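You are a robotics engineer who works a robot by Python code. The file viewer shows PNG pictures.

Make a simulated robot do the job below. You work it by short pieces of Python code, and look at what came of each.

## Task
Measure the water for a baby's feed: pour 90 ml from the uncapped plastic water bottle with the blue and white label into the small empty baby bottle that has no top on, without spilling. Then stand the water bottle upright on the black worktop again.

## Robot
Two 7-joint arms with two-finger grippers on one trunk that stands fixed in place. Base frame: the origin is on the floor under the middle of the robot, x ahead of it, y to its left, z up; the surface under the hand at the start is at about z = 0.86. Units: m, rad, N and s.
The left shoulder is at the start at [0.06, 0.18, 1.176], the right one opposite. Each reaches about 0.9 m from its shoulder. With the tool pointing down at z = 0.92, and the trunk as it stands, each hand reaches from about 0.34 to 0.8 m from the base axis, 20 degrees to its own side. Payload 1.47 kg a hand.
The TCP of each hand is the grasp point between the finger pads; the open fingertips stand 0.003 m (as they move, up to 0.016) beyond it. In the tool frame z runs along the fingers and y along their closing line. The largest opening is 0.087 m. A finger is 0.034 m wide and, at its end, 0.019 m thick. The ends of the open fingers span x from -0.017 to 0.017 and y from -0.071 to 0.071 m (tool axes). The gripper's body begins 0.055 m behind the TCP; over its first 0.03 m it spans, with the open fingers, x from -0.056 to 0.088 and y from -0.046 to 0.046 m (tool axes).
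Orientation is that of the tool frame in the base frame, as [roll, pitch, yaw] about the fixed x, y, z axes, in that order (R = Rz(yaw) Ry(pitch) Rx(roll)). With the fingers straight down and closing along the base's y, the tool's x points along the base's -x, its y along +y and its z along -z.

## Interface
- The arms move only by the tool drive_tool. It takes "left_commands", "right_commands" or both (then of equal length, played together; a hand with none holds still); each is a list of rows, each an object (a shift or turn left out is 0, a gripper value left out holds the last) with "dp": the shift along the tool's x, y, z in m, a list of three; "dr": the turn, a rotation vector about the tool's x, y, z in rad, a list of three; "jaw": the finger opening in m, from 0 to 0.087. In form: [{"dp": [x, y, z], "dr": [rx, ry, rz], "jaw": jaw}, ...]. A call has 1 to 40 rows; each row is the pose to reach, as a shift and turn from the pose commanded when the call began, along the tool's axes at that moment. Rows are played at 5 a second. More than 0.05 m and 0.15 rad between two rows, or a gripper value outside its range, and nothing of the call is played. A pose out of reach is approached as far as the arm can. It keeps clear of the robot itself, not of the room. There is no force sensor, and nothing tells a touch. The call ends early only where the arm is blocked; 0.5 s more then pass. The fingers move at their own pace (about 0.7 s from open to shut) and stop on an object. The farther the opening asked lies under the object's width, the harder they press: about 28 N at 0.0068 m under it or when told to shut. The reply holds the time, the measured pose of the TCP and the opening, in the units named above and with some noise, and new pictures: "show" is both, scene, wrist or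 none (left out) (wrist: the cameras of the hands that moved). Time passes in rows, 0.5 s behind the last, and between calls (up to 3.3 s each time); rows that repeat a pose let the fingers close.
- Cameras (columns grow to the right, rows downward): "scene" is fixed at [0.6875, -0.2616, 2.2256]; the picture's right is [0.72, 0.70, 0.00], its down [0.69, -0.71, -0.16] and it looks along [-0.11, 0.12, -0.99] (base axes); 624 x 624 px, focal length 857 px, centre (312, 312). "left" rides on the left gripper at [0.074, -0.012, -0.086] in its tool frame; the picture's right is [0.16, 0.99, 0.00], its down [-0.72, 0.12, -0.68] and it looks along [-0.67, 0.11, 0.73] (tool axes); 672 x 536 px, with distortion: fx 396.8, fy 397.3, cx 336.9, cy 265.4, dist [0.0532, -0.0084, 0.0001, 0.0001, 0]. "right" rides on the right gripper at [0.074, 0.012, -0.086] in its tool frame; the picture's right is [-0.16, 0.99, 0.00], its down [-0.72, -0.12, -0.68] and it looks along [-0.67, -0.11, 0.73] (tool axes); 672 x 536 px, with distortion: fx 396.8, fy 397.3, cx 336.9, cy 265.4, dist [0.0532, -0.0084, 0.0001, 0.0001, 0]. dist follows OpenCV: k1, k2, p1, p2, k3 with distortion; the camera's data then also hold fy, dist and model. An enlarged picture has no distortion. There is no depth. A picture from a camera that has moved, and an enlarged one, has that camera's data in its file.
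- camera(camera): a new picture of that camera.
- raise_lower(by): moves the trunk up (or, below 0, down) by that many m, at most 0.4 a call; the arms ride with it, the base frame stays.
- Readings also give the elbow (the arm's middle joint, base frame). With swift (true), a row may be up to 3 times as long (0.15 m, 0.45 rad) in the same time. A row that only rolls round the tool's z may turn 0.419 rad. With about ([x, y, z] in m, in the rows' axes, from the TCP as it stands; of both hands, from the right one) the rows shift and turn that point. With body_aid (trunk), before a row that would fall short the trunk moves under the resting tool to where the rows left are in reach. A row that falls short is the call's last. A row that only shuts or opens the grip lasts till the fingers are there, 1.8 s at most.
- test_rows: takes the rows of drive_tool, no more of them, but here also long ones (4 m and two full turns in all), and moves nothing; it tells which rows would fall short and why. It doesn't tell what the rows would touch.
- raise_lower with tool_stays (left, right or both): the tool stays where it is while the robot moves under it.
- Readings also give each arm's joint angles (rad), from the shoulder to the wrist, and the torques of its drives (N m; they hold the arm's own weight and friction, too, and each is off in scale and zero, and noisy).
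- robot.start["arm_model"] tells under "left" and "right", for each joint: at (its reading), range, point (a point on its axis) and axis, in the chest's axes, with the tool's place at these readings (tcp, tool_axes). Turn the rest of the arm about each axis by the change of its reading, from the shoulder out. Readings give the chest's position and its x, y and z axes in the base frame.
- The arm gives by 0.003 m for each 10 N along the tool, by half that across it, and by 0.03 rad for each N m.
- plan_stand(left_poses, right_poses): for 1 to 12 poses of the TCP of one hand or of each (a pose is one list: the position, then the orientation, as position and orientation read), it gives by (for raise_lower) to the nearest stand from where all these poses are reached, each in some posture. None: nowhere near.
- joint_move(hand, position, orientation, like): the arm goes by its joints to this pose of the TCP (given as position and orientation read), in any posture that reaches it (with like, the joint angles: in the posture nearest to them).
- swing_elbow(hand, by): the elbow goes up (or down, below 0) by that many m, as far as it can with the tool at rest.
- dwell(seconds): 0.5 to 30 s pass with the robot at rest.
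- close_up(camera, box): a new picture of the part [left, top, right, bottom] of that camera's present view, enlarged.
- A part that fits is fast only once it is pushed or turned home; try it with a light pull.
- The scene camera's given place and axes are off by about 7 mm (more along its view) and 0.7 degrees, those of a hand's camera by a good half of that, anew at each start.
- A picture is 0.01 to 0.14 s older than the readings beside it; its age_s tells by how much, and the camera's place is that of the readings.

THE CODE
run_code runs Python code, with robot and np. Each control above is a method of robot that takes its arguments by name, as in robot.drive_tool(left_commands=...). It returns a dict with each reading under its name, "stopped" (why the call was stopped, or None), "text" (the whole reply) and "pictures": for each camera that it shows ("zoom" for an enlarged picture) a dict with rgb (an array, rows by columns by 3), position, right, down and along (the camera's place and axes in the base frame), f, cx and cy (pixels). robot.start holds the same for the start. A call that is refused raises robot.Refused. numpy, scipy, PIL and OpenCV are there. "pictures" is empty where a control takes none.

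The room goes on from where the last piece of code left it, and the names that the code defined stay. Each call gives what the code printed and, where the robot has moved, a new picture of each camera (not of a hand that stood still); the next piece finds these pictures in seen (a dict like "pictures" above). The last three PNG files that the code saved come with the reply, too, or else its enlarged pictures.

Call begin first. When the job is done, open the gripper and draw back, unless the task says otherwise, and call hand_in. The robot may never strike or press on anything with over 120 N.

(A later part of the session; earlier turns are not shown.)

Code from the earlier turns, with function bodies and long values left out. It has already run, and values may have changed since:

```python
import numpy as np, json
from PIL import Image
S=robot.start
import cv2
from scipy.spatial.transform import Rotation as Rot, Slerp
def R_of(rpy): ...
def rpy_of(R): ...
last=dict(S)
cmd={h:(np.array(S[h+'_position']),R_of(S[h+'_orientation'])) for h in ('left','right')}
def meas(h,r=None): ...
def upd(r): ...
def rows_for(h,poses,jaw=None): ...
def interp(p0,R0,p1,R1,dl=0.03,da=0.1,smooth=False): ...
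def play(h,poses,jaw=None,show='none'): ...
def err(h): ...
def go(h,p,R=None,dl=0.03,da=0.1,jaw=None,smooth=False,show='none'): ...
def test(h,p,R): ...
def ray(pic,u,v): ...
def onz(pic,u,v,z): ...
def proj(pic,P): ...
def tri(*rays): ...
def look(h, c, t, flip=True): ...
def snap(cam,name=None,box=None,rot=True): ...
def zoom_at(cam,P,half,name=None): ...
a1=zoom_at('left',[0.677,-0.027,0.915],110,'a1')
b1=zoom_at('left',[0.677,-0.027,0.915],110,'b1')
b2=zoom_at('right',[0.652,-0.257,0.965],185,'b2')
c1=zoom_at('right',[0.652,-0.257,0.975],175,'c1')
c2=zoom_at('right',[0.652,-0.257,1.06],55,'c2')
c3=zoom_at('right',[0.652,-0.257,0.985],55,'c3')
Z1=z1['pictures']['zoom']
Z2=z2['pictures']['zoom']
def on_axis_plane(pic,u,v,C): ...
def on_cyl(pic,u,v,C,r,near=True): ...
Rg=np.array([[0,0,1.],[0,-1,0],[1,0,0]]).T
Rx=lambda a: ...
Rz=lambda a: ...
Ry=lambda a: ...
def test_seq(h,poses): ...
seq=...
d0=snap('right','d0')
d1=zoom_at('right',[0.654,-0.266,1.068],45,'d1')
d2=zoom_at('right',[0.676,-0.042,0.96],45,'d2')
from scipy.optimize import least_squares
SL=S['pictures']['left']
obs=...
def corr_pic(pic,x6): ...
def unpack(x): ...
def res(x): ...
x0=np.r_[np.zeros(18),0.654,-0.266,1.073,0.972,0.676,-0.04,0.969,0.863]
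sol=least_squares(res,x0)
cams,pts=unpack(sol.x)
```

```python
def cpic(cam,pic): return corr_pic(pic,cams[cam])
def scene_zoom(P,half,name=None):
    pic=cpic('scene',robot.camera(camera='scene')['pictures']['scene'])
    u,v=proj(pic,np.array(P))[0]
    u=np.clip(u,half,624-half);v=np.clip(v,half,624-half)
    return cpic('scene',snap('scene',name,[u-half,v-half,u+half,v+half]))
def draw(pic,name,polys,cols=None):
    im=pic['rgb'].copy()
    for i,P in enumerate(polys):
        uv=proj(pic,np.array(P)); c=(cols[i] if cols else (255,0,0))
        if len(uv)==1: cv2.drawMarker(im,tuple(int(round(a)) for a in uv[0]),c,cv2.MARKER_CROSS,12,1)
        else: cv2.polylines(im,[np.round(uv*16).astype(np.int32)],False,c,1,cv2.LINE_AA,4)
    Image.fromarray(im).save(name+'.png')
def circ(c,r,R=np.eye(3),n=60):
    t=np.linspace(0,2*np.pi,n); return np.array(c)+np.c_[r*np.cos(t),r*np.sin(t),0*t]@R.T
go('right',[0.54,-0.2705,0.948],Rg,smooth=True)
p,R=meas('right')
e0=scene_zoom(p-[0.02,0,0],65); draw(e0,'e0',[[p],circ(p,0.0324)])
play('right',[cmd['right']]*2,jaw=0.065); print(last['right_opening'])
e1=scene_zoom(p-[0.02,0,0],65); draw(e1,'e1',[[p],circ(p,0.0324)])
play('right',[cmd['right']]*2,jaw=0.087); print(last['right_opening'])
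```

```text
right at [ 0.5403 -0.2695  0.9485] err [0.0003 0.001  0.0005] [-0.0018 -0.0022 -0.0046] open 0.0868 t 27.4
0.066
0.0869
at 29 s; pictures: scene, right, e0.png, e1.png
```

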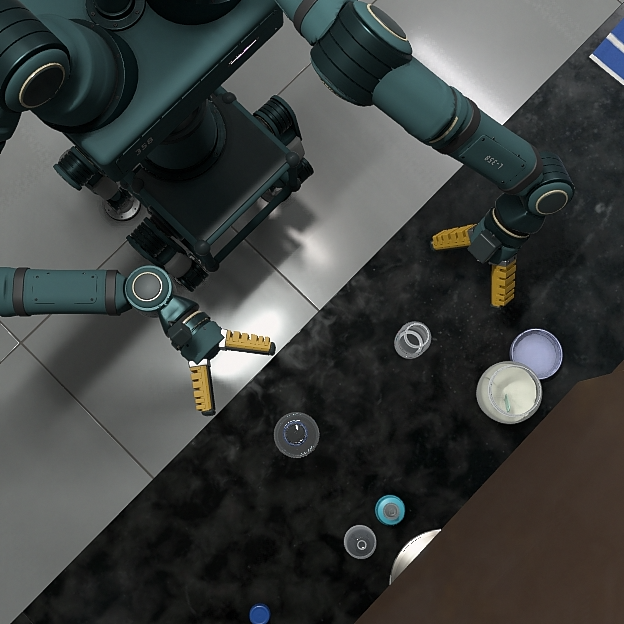

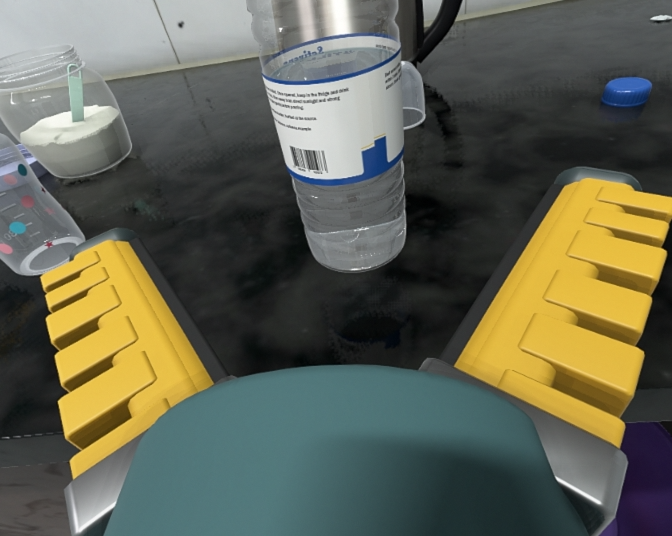

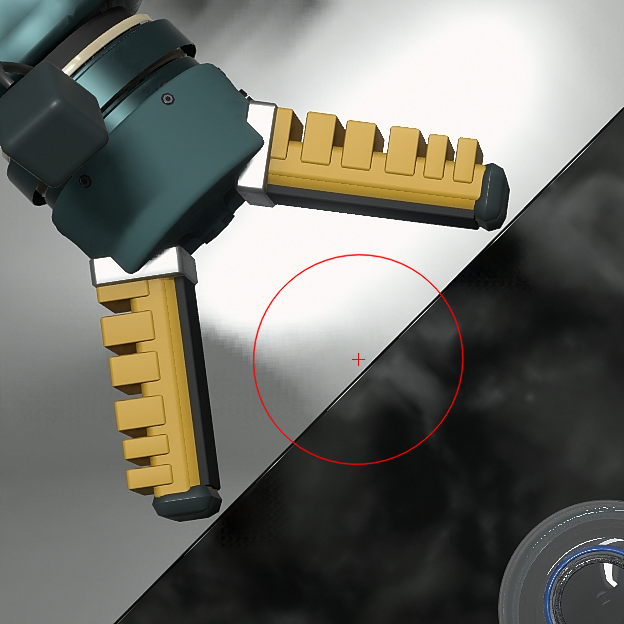

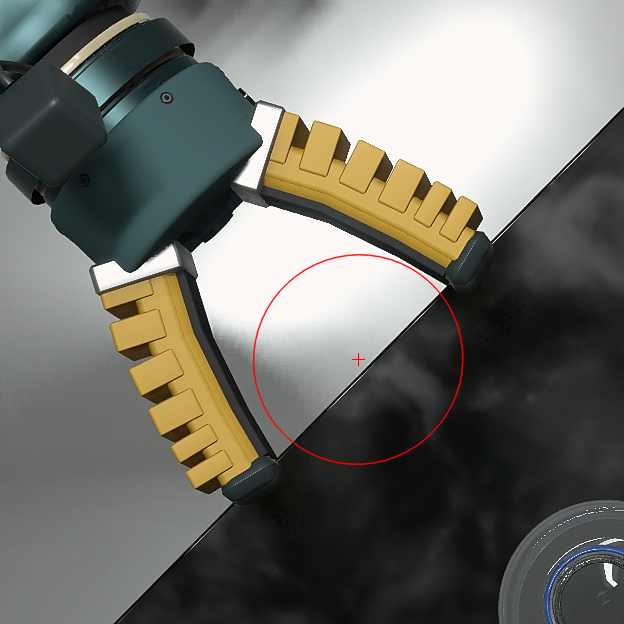

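```python
go('right',[0.62,-0.271,0.947],Rg,dl=0.02,smooth=True)
go('right',[0.6525,-0.271,0.947],Rg,dl=0.01,smooth=True)
p,R=meas('right')
e0=scene_zoom(p-[0.02,0,0],65); draw(e0,'e0',[[p],circ(p,0.0324)])
```

```text
right at [ 0.621  -0.269   0.9462] err [ 0.001   0.002  -0.0008] [-0.0064 -0.0044 -0.0036] open 0.0873 t 31.2
right at [ 0.6547 -0.2708  0.9467] err [ 0.0022  0.0002 -0.0003] [-0.0032 -0.002  -0.0056] open 0.0867 t 32.4
at 32 s; pictures: scene, right, e0.png
```

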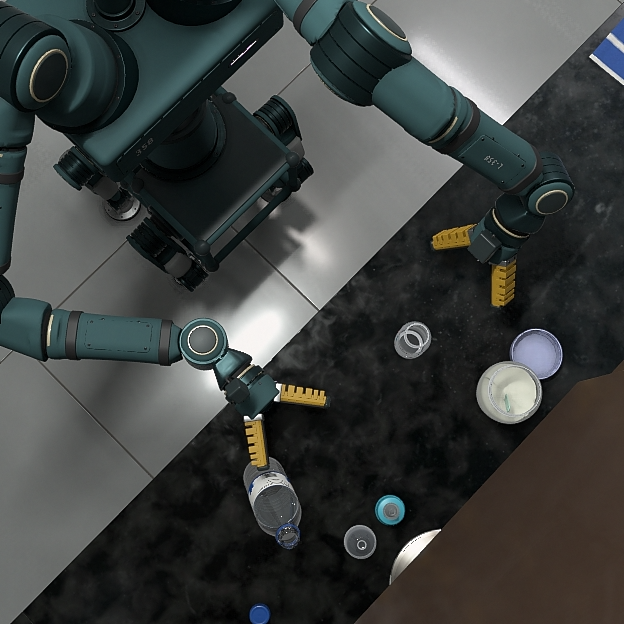

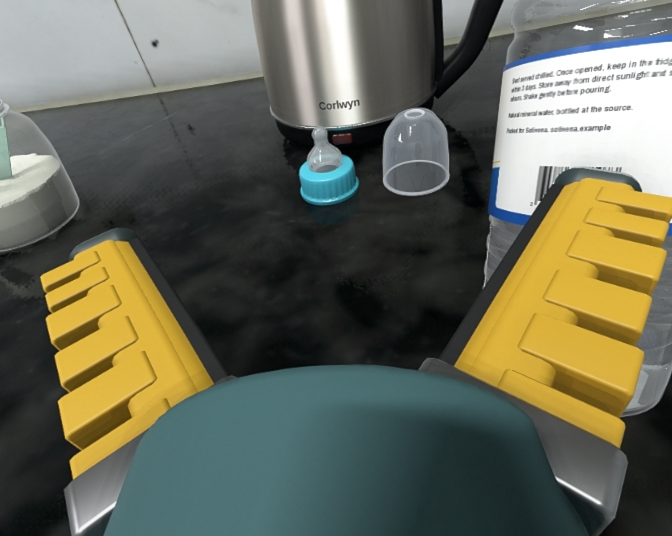

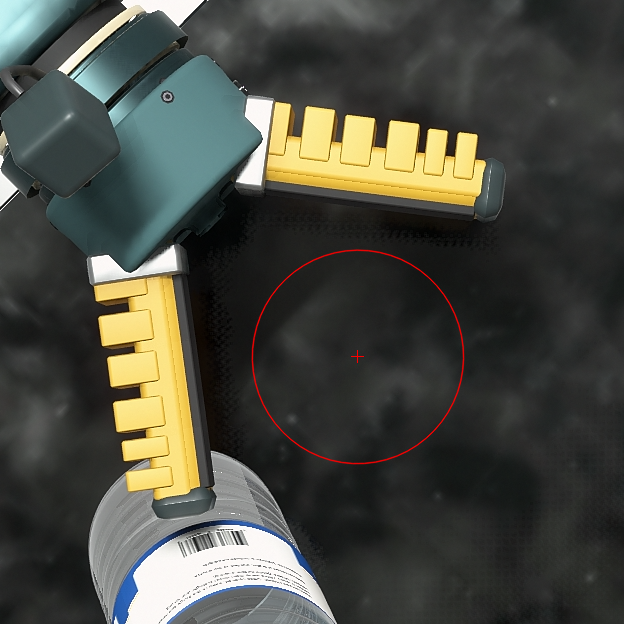

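```python
f0=snap('scene','f0')
f1=scene_zoom([0.68,-0.36,0.95],80,'f1')
f2=snap('left','f2')
print(last['t'])
```

```text
32.4
at 34 s; pictures: f0.png, f1.png, f2.png
```

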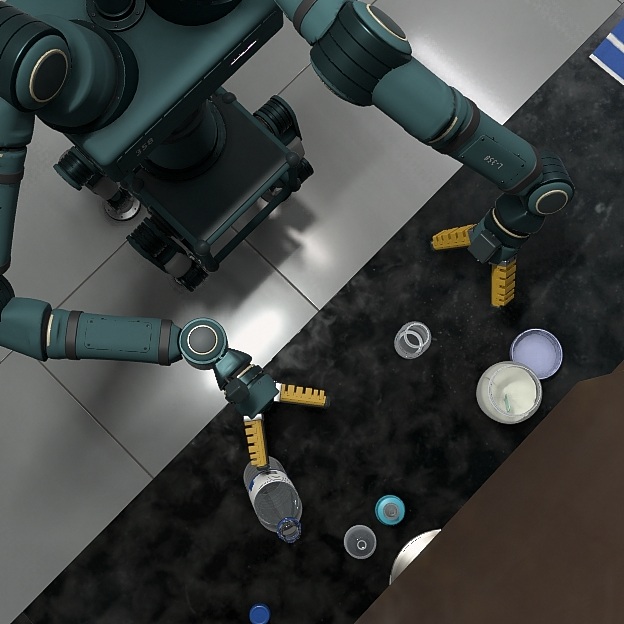

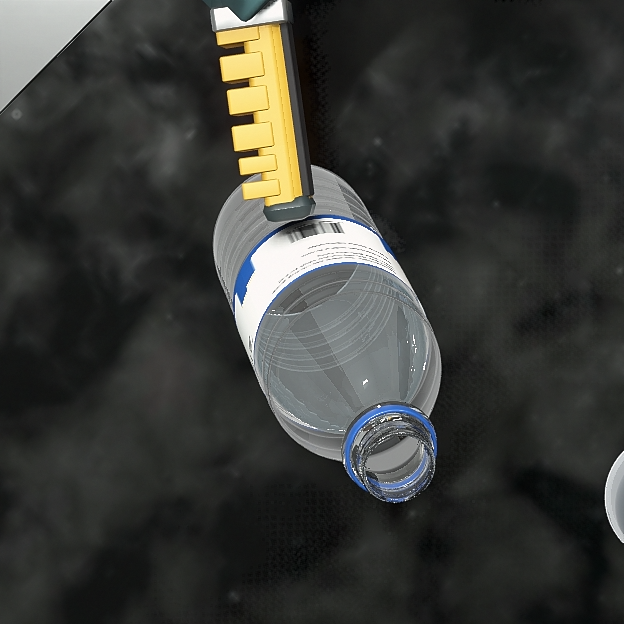

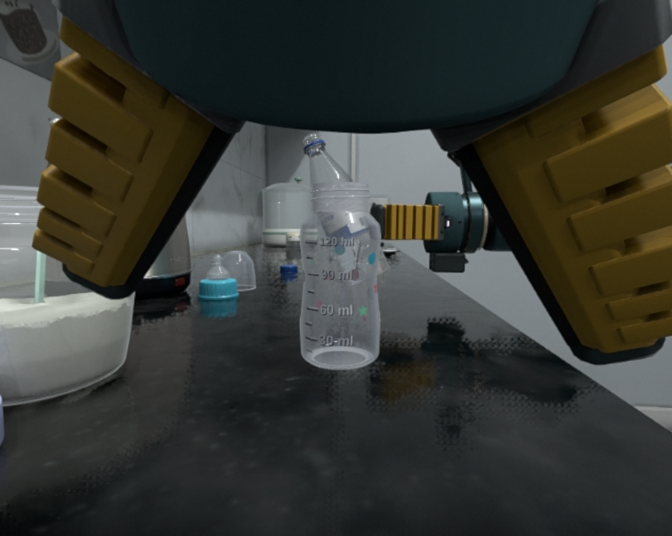

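```python
F2=cpic('left',f2)
M,e=tri(ray(f1,398,464),ray(F2,311,138)); print('mouth',M,e)
# fit the bottle pose from mouth + label ring
Lc=onz(f1,337,337,0.97); print('label top centre ~',Lc, 'base ~',onz(f1,290,240,0.872))
ax=M-onz(f1,290,240,0.872); print(ax,np.linalg.norm(ax),np.degrees(np.arccos(ax[2]/np.linalg.norm(ax))),np.degrees(np.arctan2(ax[1],ax[0])))
print('finger tip',onz(f1,290,221,0.955),onz(f1,265,215,0.955),onz(f1,314,210,0.955))
g=snap('right','g0')
g1=scene_zoom([0.675,-0.345,0.95],45,'g1')
```

```text
mouth [ 0.737  -0.367   1.0631] [np.float64(0.001264924990588587), np.float64(0.001264924990588453)]
label top centre ~ [ 0.6924 -0.3588  0.97  ] base ~ [ 0.6534 -0.3526  0.872 ]
[ 0.0836 -0.0144  0.1911] 0.20911349965316076 23.943783135252815 -9.759439159469174
finger tip [ 0.6504 -0.3418  0.955 ] [ 0.6421 -0.3466  0.955 ] [ 0.654  -0.3327  0.955 ]
at 34 s; pictures: g0.png, g1.png
```

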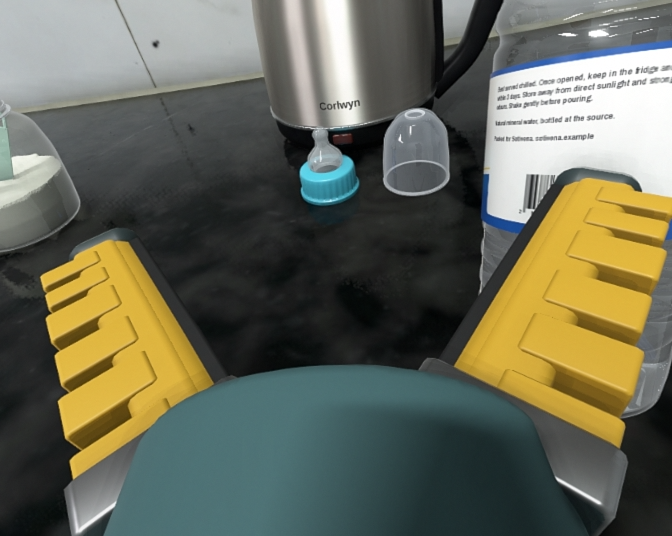

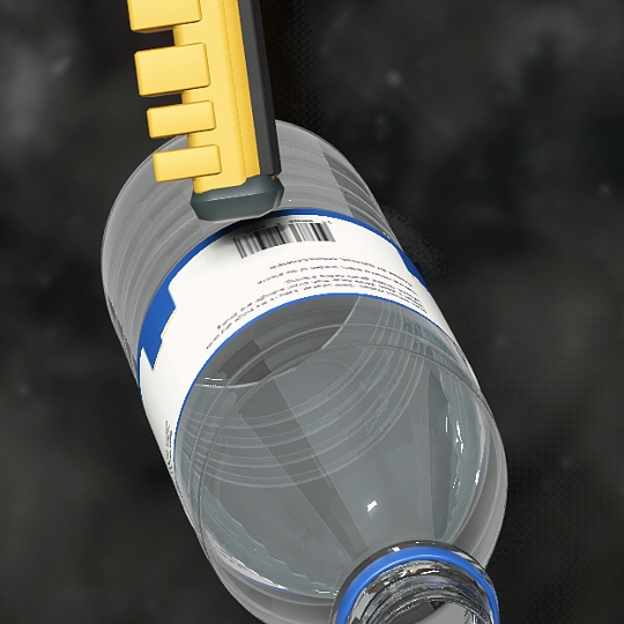

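```python
dirb=np.array([-np.cos(np.radians(8)),np.sin(np.radians(8)),0])
go('right',cmd['right'][0]+dirb*0.018,dl=0.002)
g1=scene_zoom([0.675,-0.345,0.95],60,'g1')
```

```text
right at [ 0.6362 -0.2693  0.9477] err [ 0.0015 -0.0008  0.0007] [-0.0028 -0.0026 -0.0036] open 0.0867 t 35.9
at 36 s; pictures: scene, right, g1.png
```

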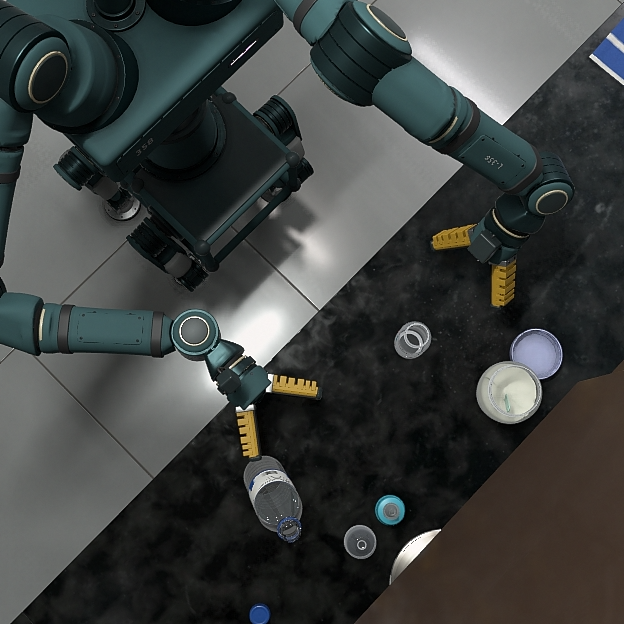

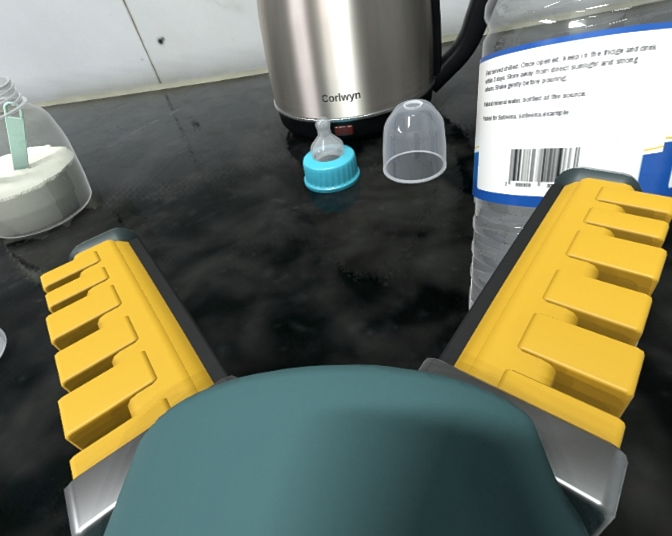

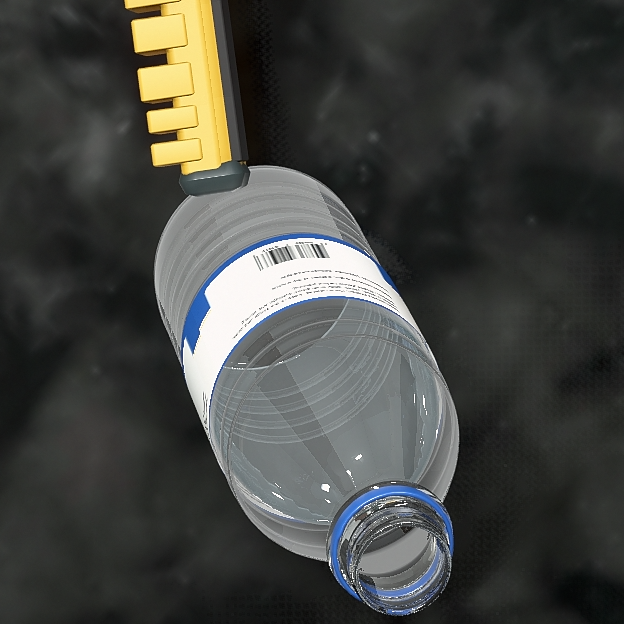

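```python
g2=scene_zoom([0.675,-0.345,0.95],60,'g2')
print(onz(f1,398,464,1.063),onz(g1,396,560,1.063))
print(np.abs(g2['rgb'].astype(int)-g1['rgb']).mean())
g3=zoom_at('left',[0.70,-0.36,0.96],100,'g3')
print(last['right_joint angles'],last['right_elbow'])
for yaw in (80,65,50):
    Rs=Rz(np.radians(yaw))@Rg
    zt=Rs[:,2]
    N=np.array([0.733,-0.3663,1.055])
    seq=[(np.array([0.53,-0.27,0.96]),Rg),(np.array([0.55,-0.45,1.06]),Rg),(N-0.12*zt,Rs),(N,Rs),(np.array([0.65,-0.352,1.062]),Rs)]
    print(yaw,test_seq('right',seq))
```

```text
[ 0.7358 -0.3672  1.063 ] [ 0.7338 -0.3668  1.063 ]
0.7970855933596318
[1.346, 1.763, 1.19, 1.95, -0.649, -0.733, 1.634] [0.171, -0.4694, 0.9832]
80 right hand would fall short: row 3, 4, 5 (row 3: the arm is stretched; short by 0.042 m and 0.349 rad; another posture of the arm reaches the last pose; with body_aid the robot looks for a place from which the rows are in reach)
65 right hand would fall short: row 3, 4 (row 3: the arm is stretched; short by 0.01 m and 0.087 rad; another posture of the arm reaches the last pose; with body_aid the robot looks for a place from which the rows are in reach)
50 every row is in reach
at 36 s; pictures: scene, g2.png, g3.png
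```

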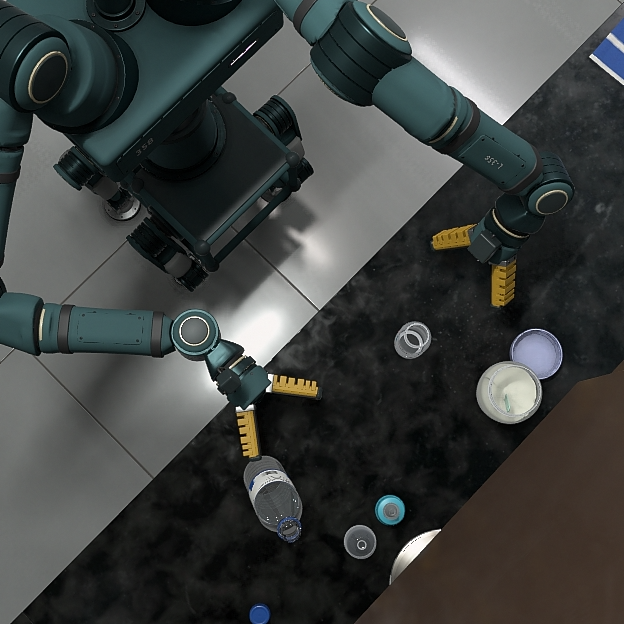

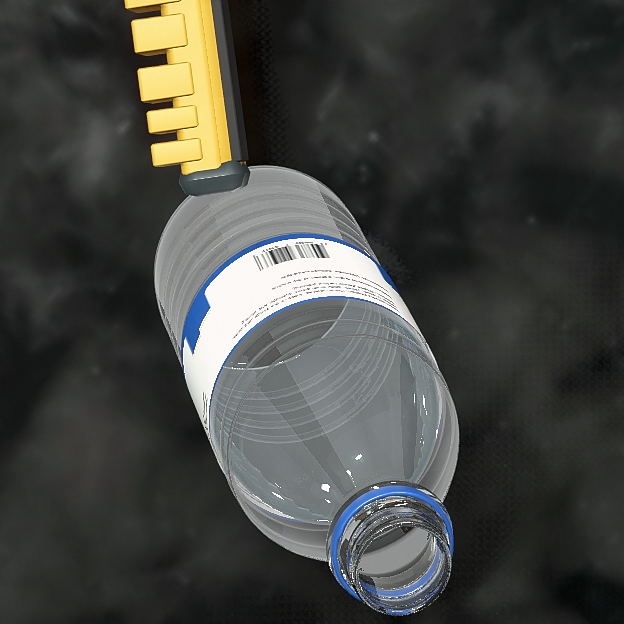

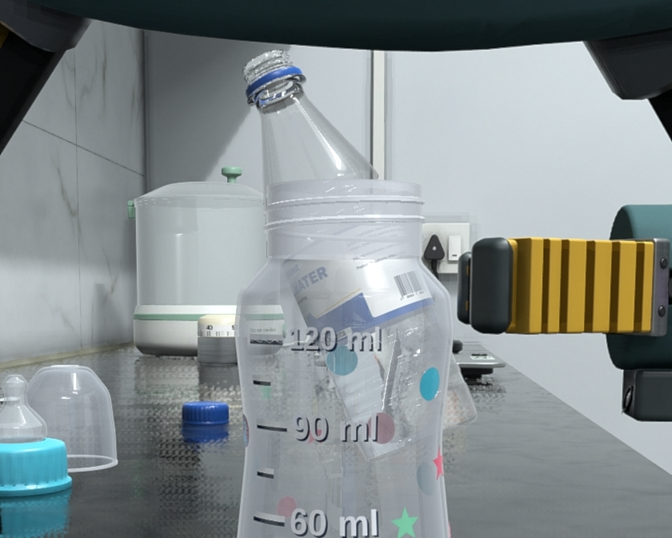

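```python
def frame(x,z):
    z=np.array(z,float);z/=np.linalg.norm(z);x=np.array(x,float);x=x-z*(x@z);x/=np.linalg.norm(x)
    return np.c_[x,np.cross(z,x),z]
ld=np.array([np.cos(np.radians(-10)),np.sin(np.radians(-10)),0]); sd=np.array([-ld[1],ld[0],0])
N=np.array([0.730,-0.366,1.058])
for name,Rt in (('cam +y',frame(sd,[0,0,-1])),('cam -y',frame(-sd,[0,0,-1])),('45',frame([0,0,1],sd+[0,0,-1])),('60',frame([0,0,1],sd*0.577+[0,0,-1]))):
    zt=Rt[:,2]
    seq=[(np.array([0.53,-0.27,0.96]),Rg),(np.array([0.53,-0.30,1.15]),Rg),(np.array([0.58,-0.36,1.17]),Rt),(N-0.1*zt,Rt),(N,Rt),(np.array([0.65,-0.352,1.066]),Rt)]
    print(name,test_seq('right',seq))
```

```text
cam +y right hand would fall short: row 4 (row 4: the arm is stretched; short by 0.015 m and 0.0 rad; another posture of the arm reaches the last pose; with body_aid the robot looks for a place from which the rows are in reach)
cam -y right hand would fall short: row 4, 5 (row 4: the arm is stretched; short by 0.014 m and 0.0 rad; another posture of the arm reaches the last pose; with body_aid the robot looks for a place from which the rows are in reach)
45 right hand would fall short: row 4, 5 (row 4: the arm is stretched; short by 0.049 m and 0.0 rad; another posture of the arm reaches the last pose; with body_aid the robot looks for a place from which the rows are in reach)
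60 right hand would fall short: row 4, 5 (row 4: the arm is stretched; short by 0.037 m and 0.0 rad; another posture of the arm reaches the last pose; with body_aid the robot looks for a place from which the rows are in reach)
at 36 s; pictures: scene
```

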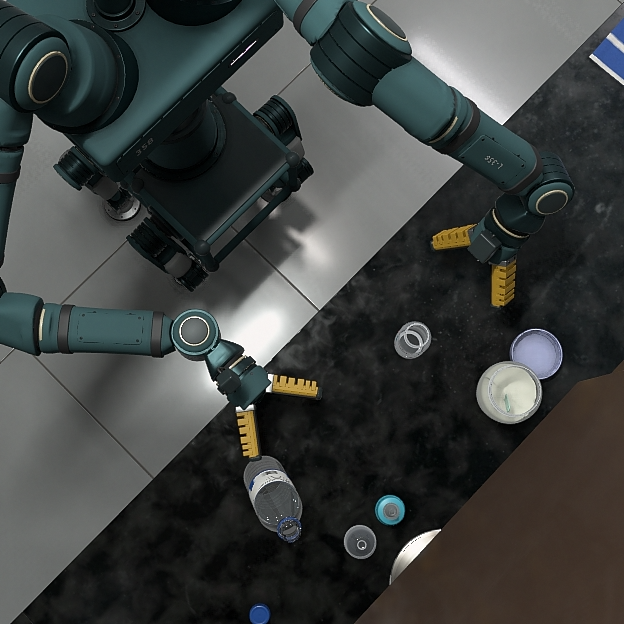

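```python
tilt=np.radians(24)
Rtilt=Rot.from_rotvec(sd*tilt).as_matrix(); axb=Rtilt@np.array([0,0,1.]); print(axb)
M=np.array([0.735,-0.367,1.0631])
N=M-axb*0.007
for yaw in (50,40,30):
    Ru=Rz(np.radians(yaw))@Rg; Rs=Rtilt@Ru; zt=Rs[:,2]
    seq=[(np.array([0.53,-0.27,0.96]),Rg),(np.array([0.54,-0.33,1.10]),Rg),(np.array([0.57,-0.43,1.11]),Rs),(N-0.10*zt,Rs),(N+0.005*zt,Rs),(np.array([0.655,-0.35,1.065]),Ru)]
    print(yaw,N-0.1*zt,test_seq('right',seq))
```

```text
[ 0.4006 -0.0706  0.9135]
50 [ 0.6722 -0.4439  1.077 ] every row is in reach
40 [ 0.6611 -0.4317  1.0828] every row is in reach
30 [ 0.6521 -0.4177  1.0879] every row is in reach
at 36 s; pictures: scene
```

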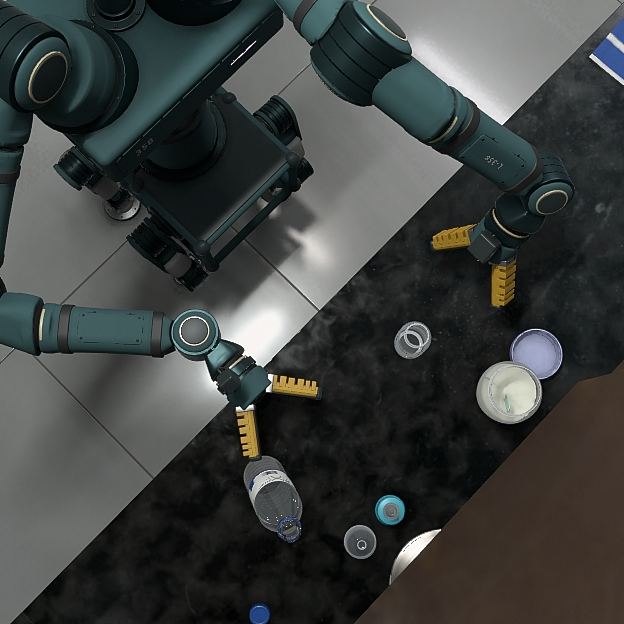

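```python
Ru=Rz(np.radians(45))@Rg; Rs=Rtilt@Ru; zt=Rs[:,2]
go('right',[0.55,-0.265,0.955],Rg,smooth=True)
go('right',[0.55,-0.33,1.10],Rg,smooth=True)
go('right',[0.58,-0.44,1.11],Rs,smooth=True)
go('right',N-0.10*zt,Rs,smooth=True,dl=0.02)
p,R=meas('right')
h0=scene_zoom([0.70,-0.40,1.06],75); draw(h0,'h0',[[p],[M],circ(M,0.0125,Rtilt)])
h1=cpic('right',snap('right',rot=False)); draw(h1,'h1',[[p],[M],circ(M,0.0125,Rtilt),circ(M-0.1*axb,0.0324,Rtilt),circ(M-0.149*axb,0.0324,Rtilt)])
```

```text
right at [ 0.5527 -0.2656  0.9564] err [ 0.0027 -0.0006  0.0014] [-0.0029 -0.0024 -0.0016] open 0.0867 t 37.2
right at [ 0.5502 -0.3297  1.0996] err [ 0.0002  0.0003 -0.0004] [-0.003  -0.0023 -0.0016] open 0.0867 t 39.2
right at [ 0.5787 -0.4407  1.1105] err [-0.0013 -0.0007  0.0005] [-0.0027 -0.0006 -0.0063] open 0.0867 t 42.5
right at [ 0.6671 -0.4385  1.0802] err [ 0.0007 -0.0004  0.0002] [-0.0017 -0.0018  0.0055] open 0.0867 t 44.4
at 44 s; pictures: scene, right, h0.png, h1.png
```

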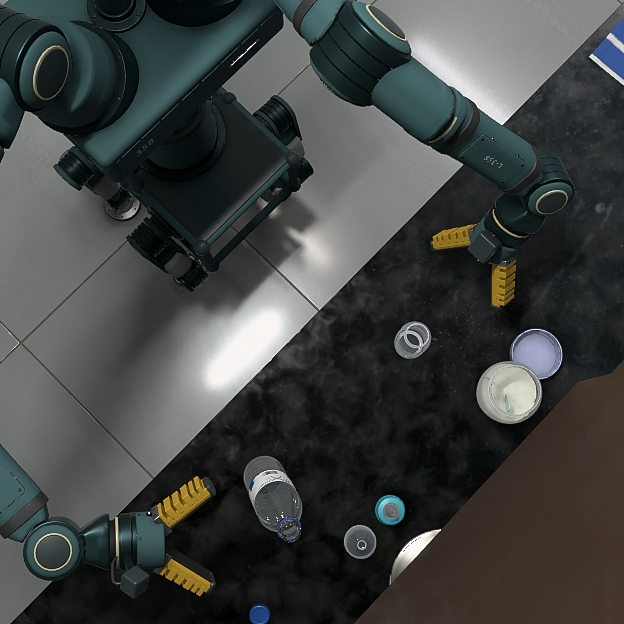

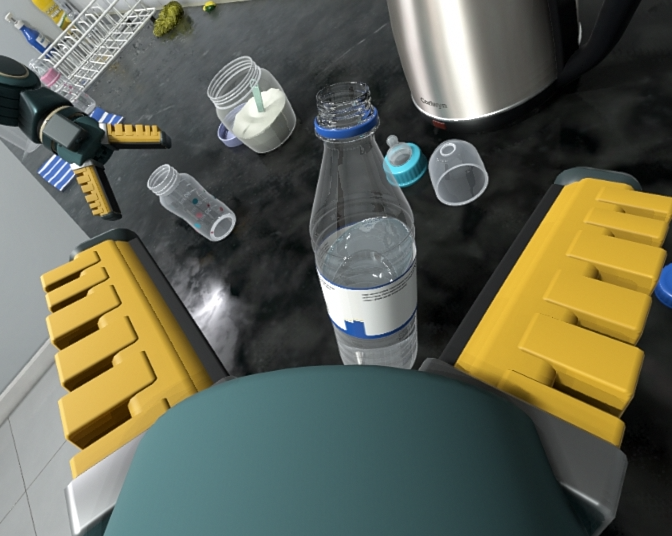

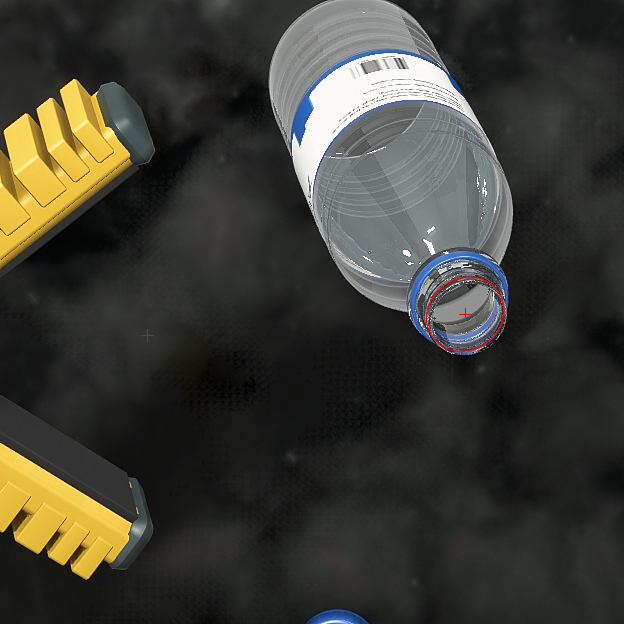

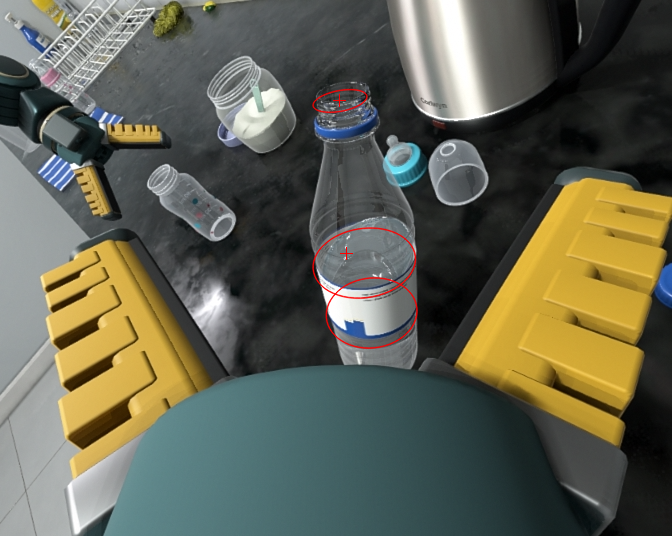

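```python
M,e=tri(ray(h0,466,316),ray(h1,342.5,92),ray(cpic('left',g3),266,59)); print(M,e)
N=M-axb*0.008
go('right',N-0.05*zt,Rs,smooth=True,dl=0.015)
chk=scene_zoom([0.70,-0.40,1.06],75,'chk')
d=np.abs(chk['rgb'][240:370,400:520].astype(int)-h0['rgb'][240:370,400:520]).mean(); print('change at neck',d)
if d<6:
    go('right',N+0.005*zt,Rs,smooth=True,dl=0.012)
p,R=meas('right')
h0=scene_zoom([0.72,-0.38,1.06],55); draw(h0,'h0',[[p],circ(M,0.0125,Rtilt)])
h1=cpic('right',snap('right',rot=False)); draw(h1,'h1',[[p],circ(M,0.0125,Rtilt)])
```

```text
[ 0.7374 -0.3673  1.0654] [np.float64(0.0018028869359326507), np.float64(0.0009577052937883173), np.float64(0.0013222655458774786)]
right at [ 0.7015 -0.4022  1.0698] err [0.0002 0.0004 0.    ] [-0.0025 -0.0017  0.0037] open 0.0867 t 45.9
change at neck 2.3775641025641026
right at [ 0.7395 -0.3633  1.0579] err [ 0.002  -0.0001  0.001 ] [-0.0025 -0.0017  0.0037] open 0.0867 t 47.7
at 48 s; pictures: scene, right, chk.png, h0.png, h1.png
```

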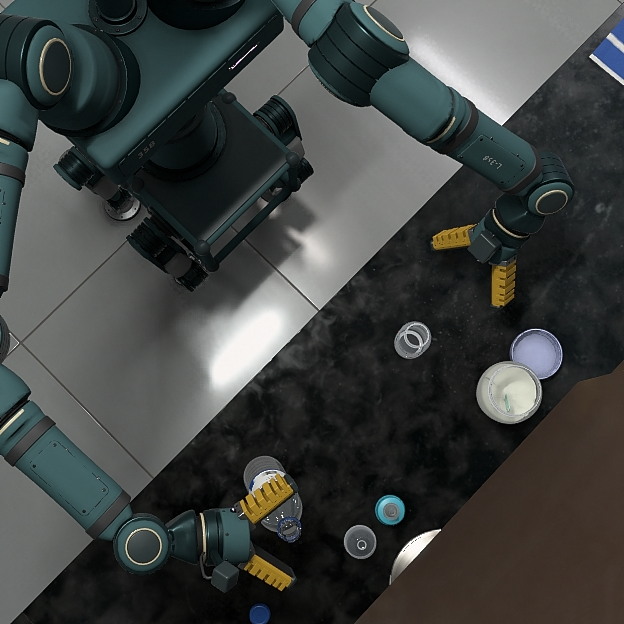

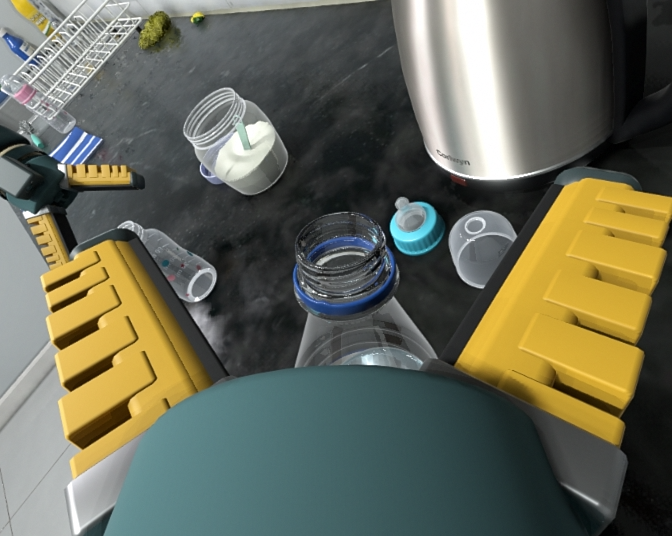

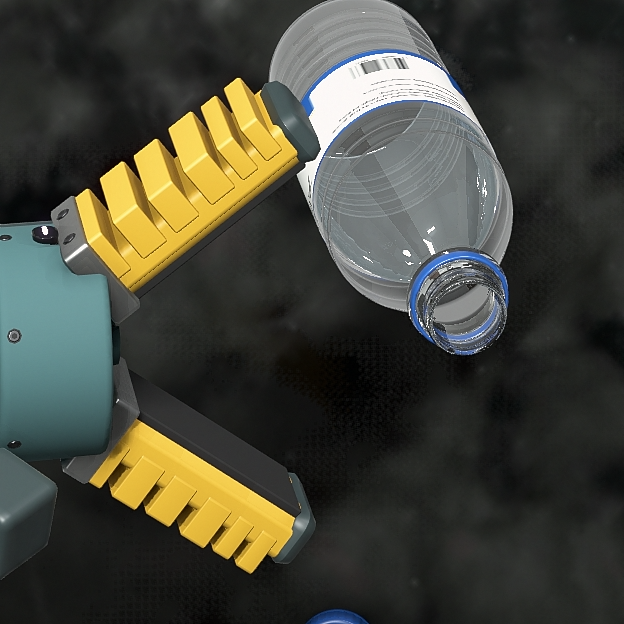

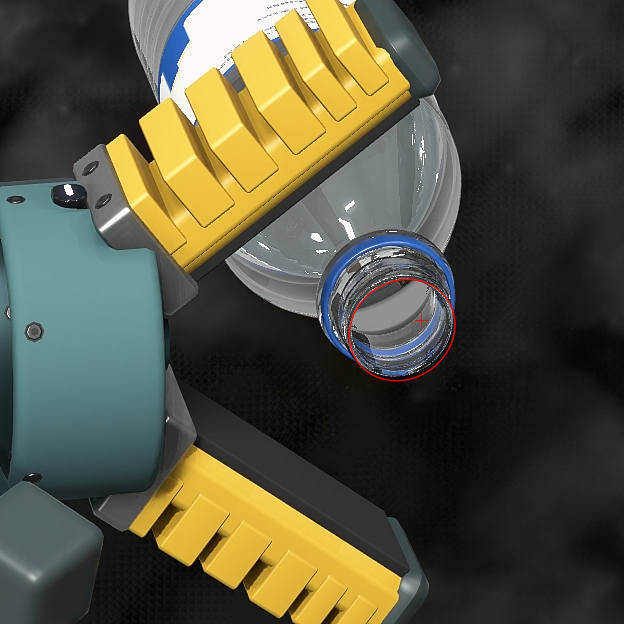

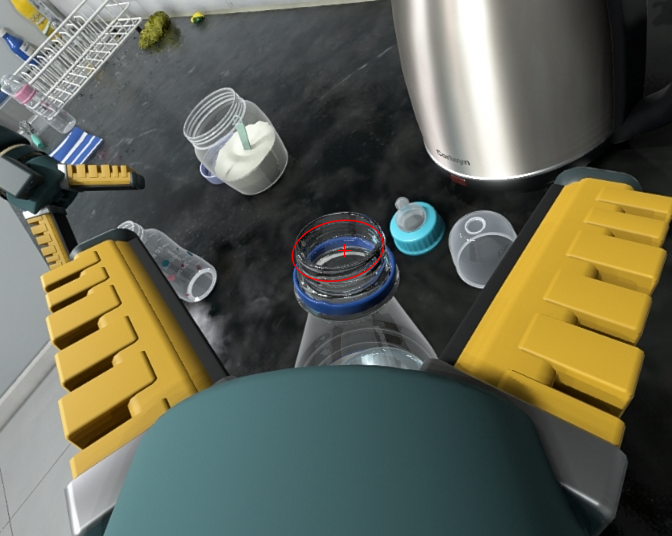

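```python
play('right',[cmd['right']]*2,jaw=0.048); print(last['right_opening'])
h0=scene_zoom([0.72,-0.38,1.06],55,'h0')
play('right',[cmd['right']]*3,jaw=0.022); print(last['right_opening'])
h2=scene_zoom([0.72,-0.38,1.06],55,'h2')
h3=zoom_at('left',[0.70,-0.36,0.96],100,'h3')
```

```text
0.0495
0.0239
at 50 s; pictures: scene, right, h0.png, h2.png, h3.png
```

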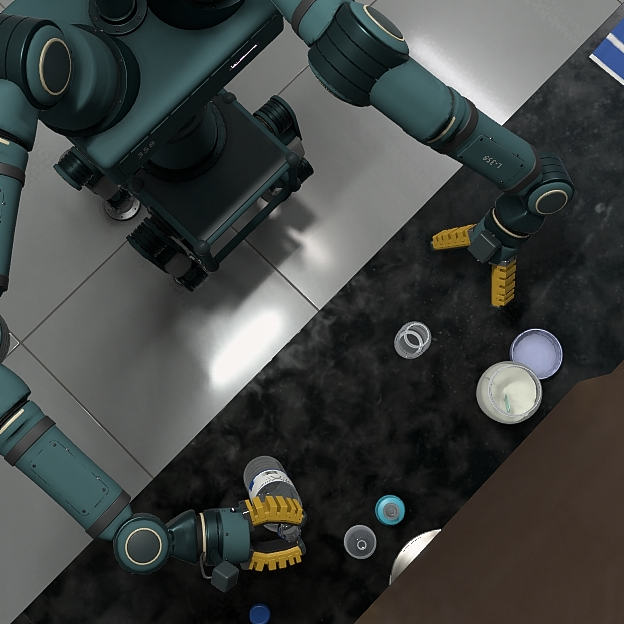

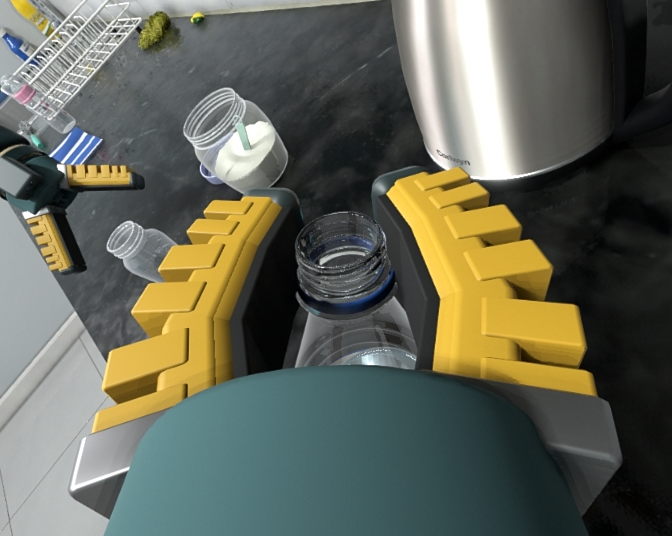

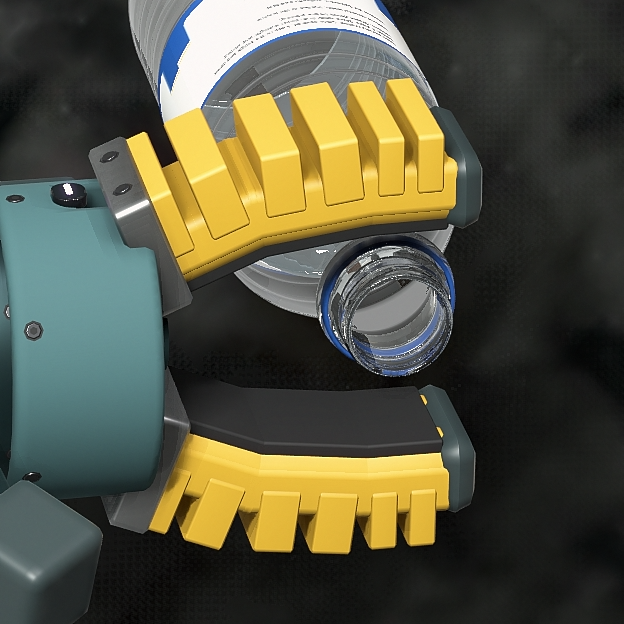

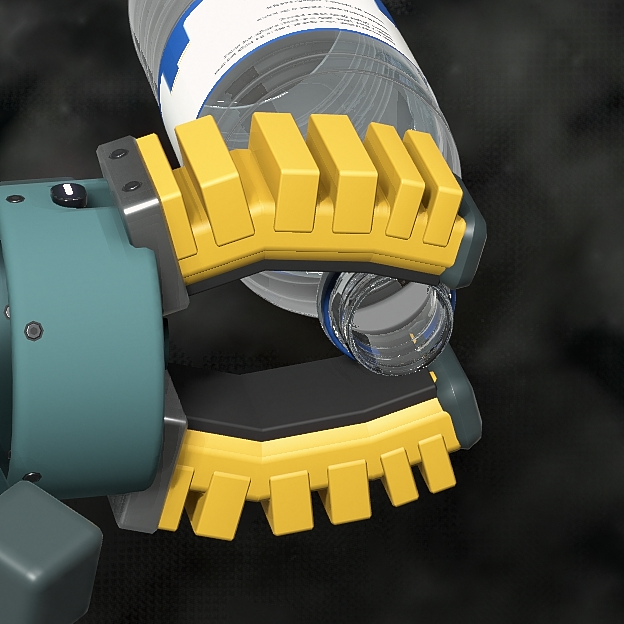

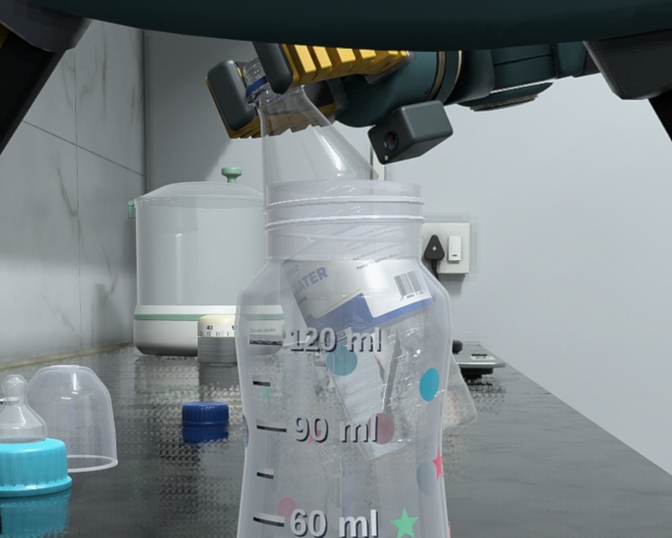

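```python
piv=M-0.2125*axb+0.027*(Rtilt@ld); print(piv)
p0,R0=cmd['right']; poses=[]
for s in np.linspace(0,1,25)[1:]:
    s=s*s*(3-2*s); Q=Rot.from_rotvec(-sd*tilt*s).as_matrix()
    poses.append((piv+Q@(p0-piv),Q@R0))
play('right',poses); print(meas('right')[0],err('right'),last['right_opening'])
i0=scene_zoom([0.655,-0.355,1.0],55,'i0')
i1=zoom_at('left',[0.66,-0.36,0.96],100,'i1')
```

```text
[ 0.6766 -0.3566  0.8603]
[ 0.6548 -0.3492  1.0653] (array([ 0.0013, -0.0008,  0.0005]), array([ 0.0002,  0.0028, -0.0008])) 0.0244
at 55 s; pictures: scene, right, i0.png, i1.png
```

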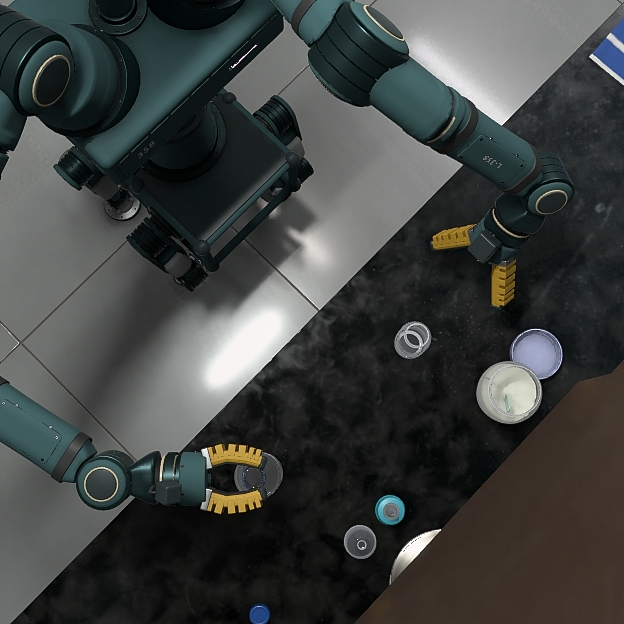

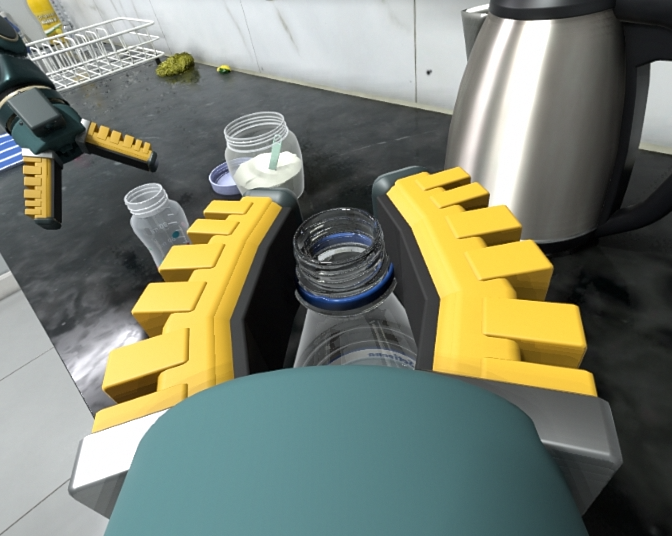

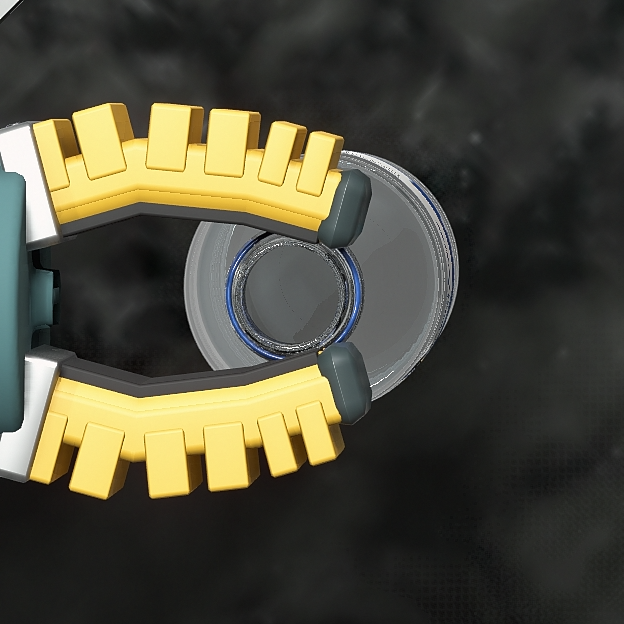

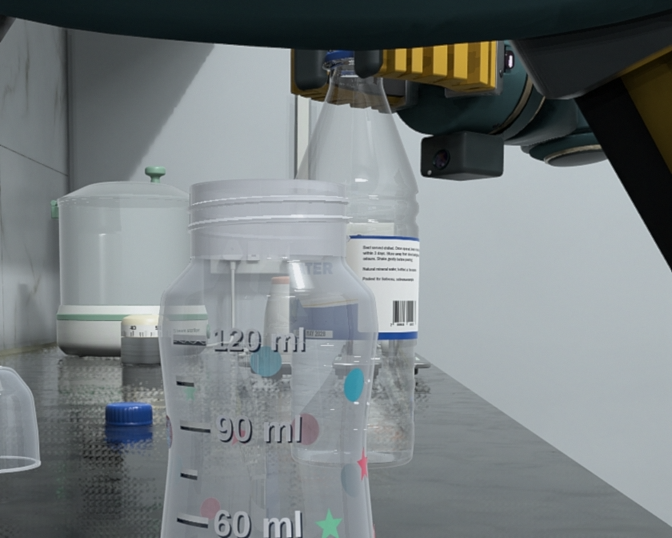

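```python
play('right',[cmd['right']]*2,jaw=0.04)
play('right',[cmd['right']]*3,jaw=0.087)
go('right',cmd['right'][0]-0.09*cmd['right'][1][:,2],smooth=True,dl=0.02)
j0=scene_zoom([0.655,-0.355,1.0],55,'j0')
j1=cpic('right',snap('right','j1',rot=False))
```

```text
right at [ 0.5913 -0.4127  1.0646] err [ 0.0014 -0.0007 -0.0002] [-0.      0.0038 -0.0048] open 0.0868 t 58.8
at 59 s; pictures: scene, right, j0.png, j1.png
```

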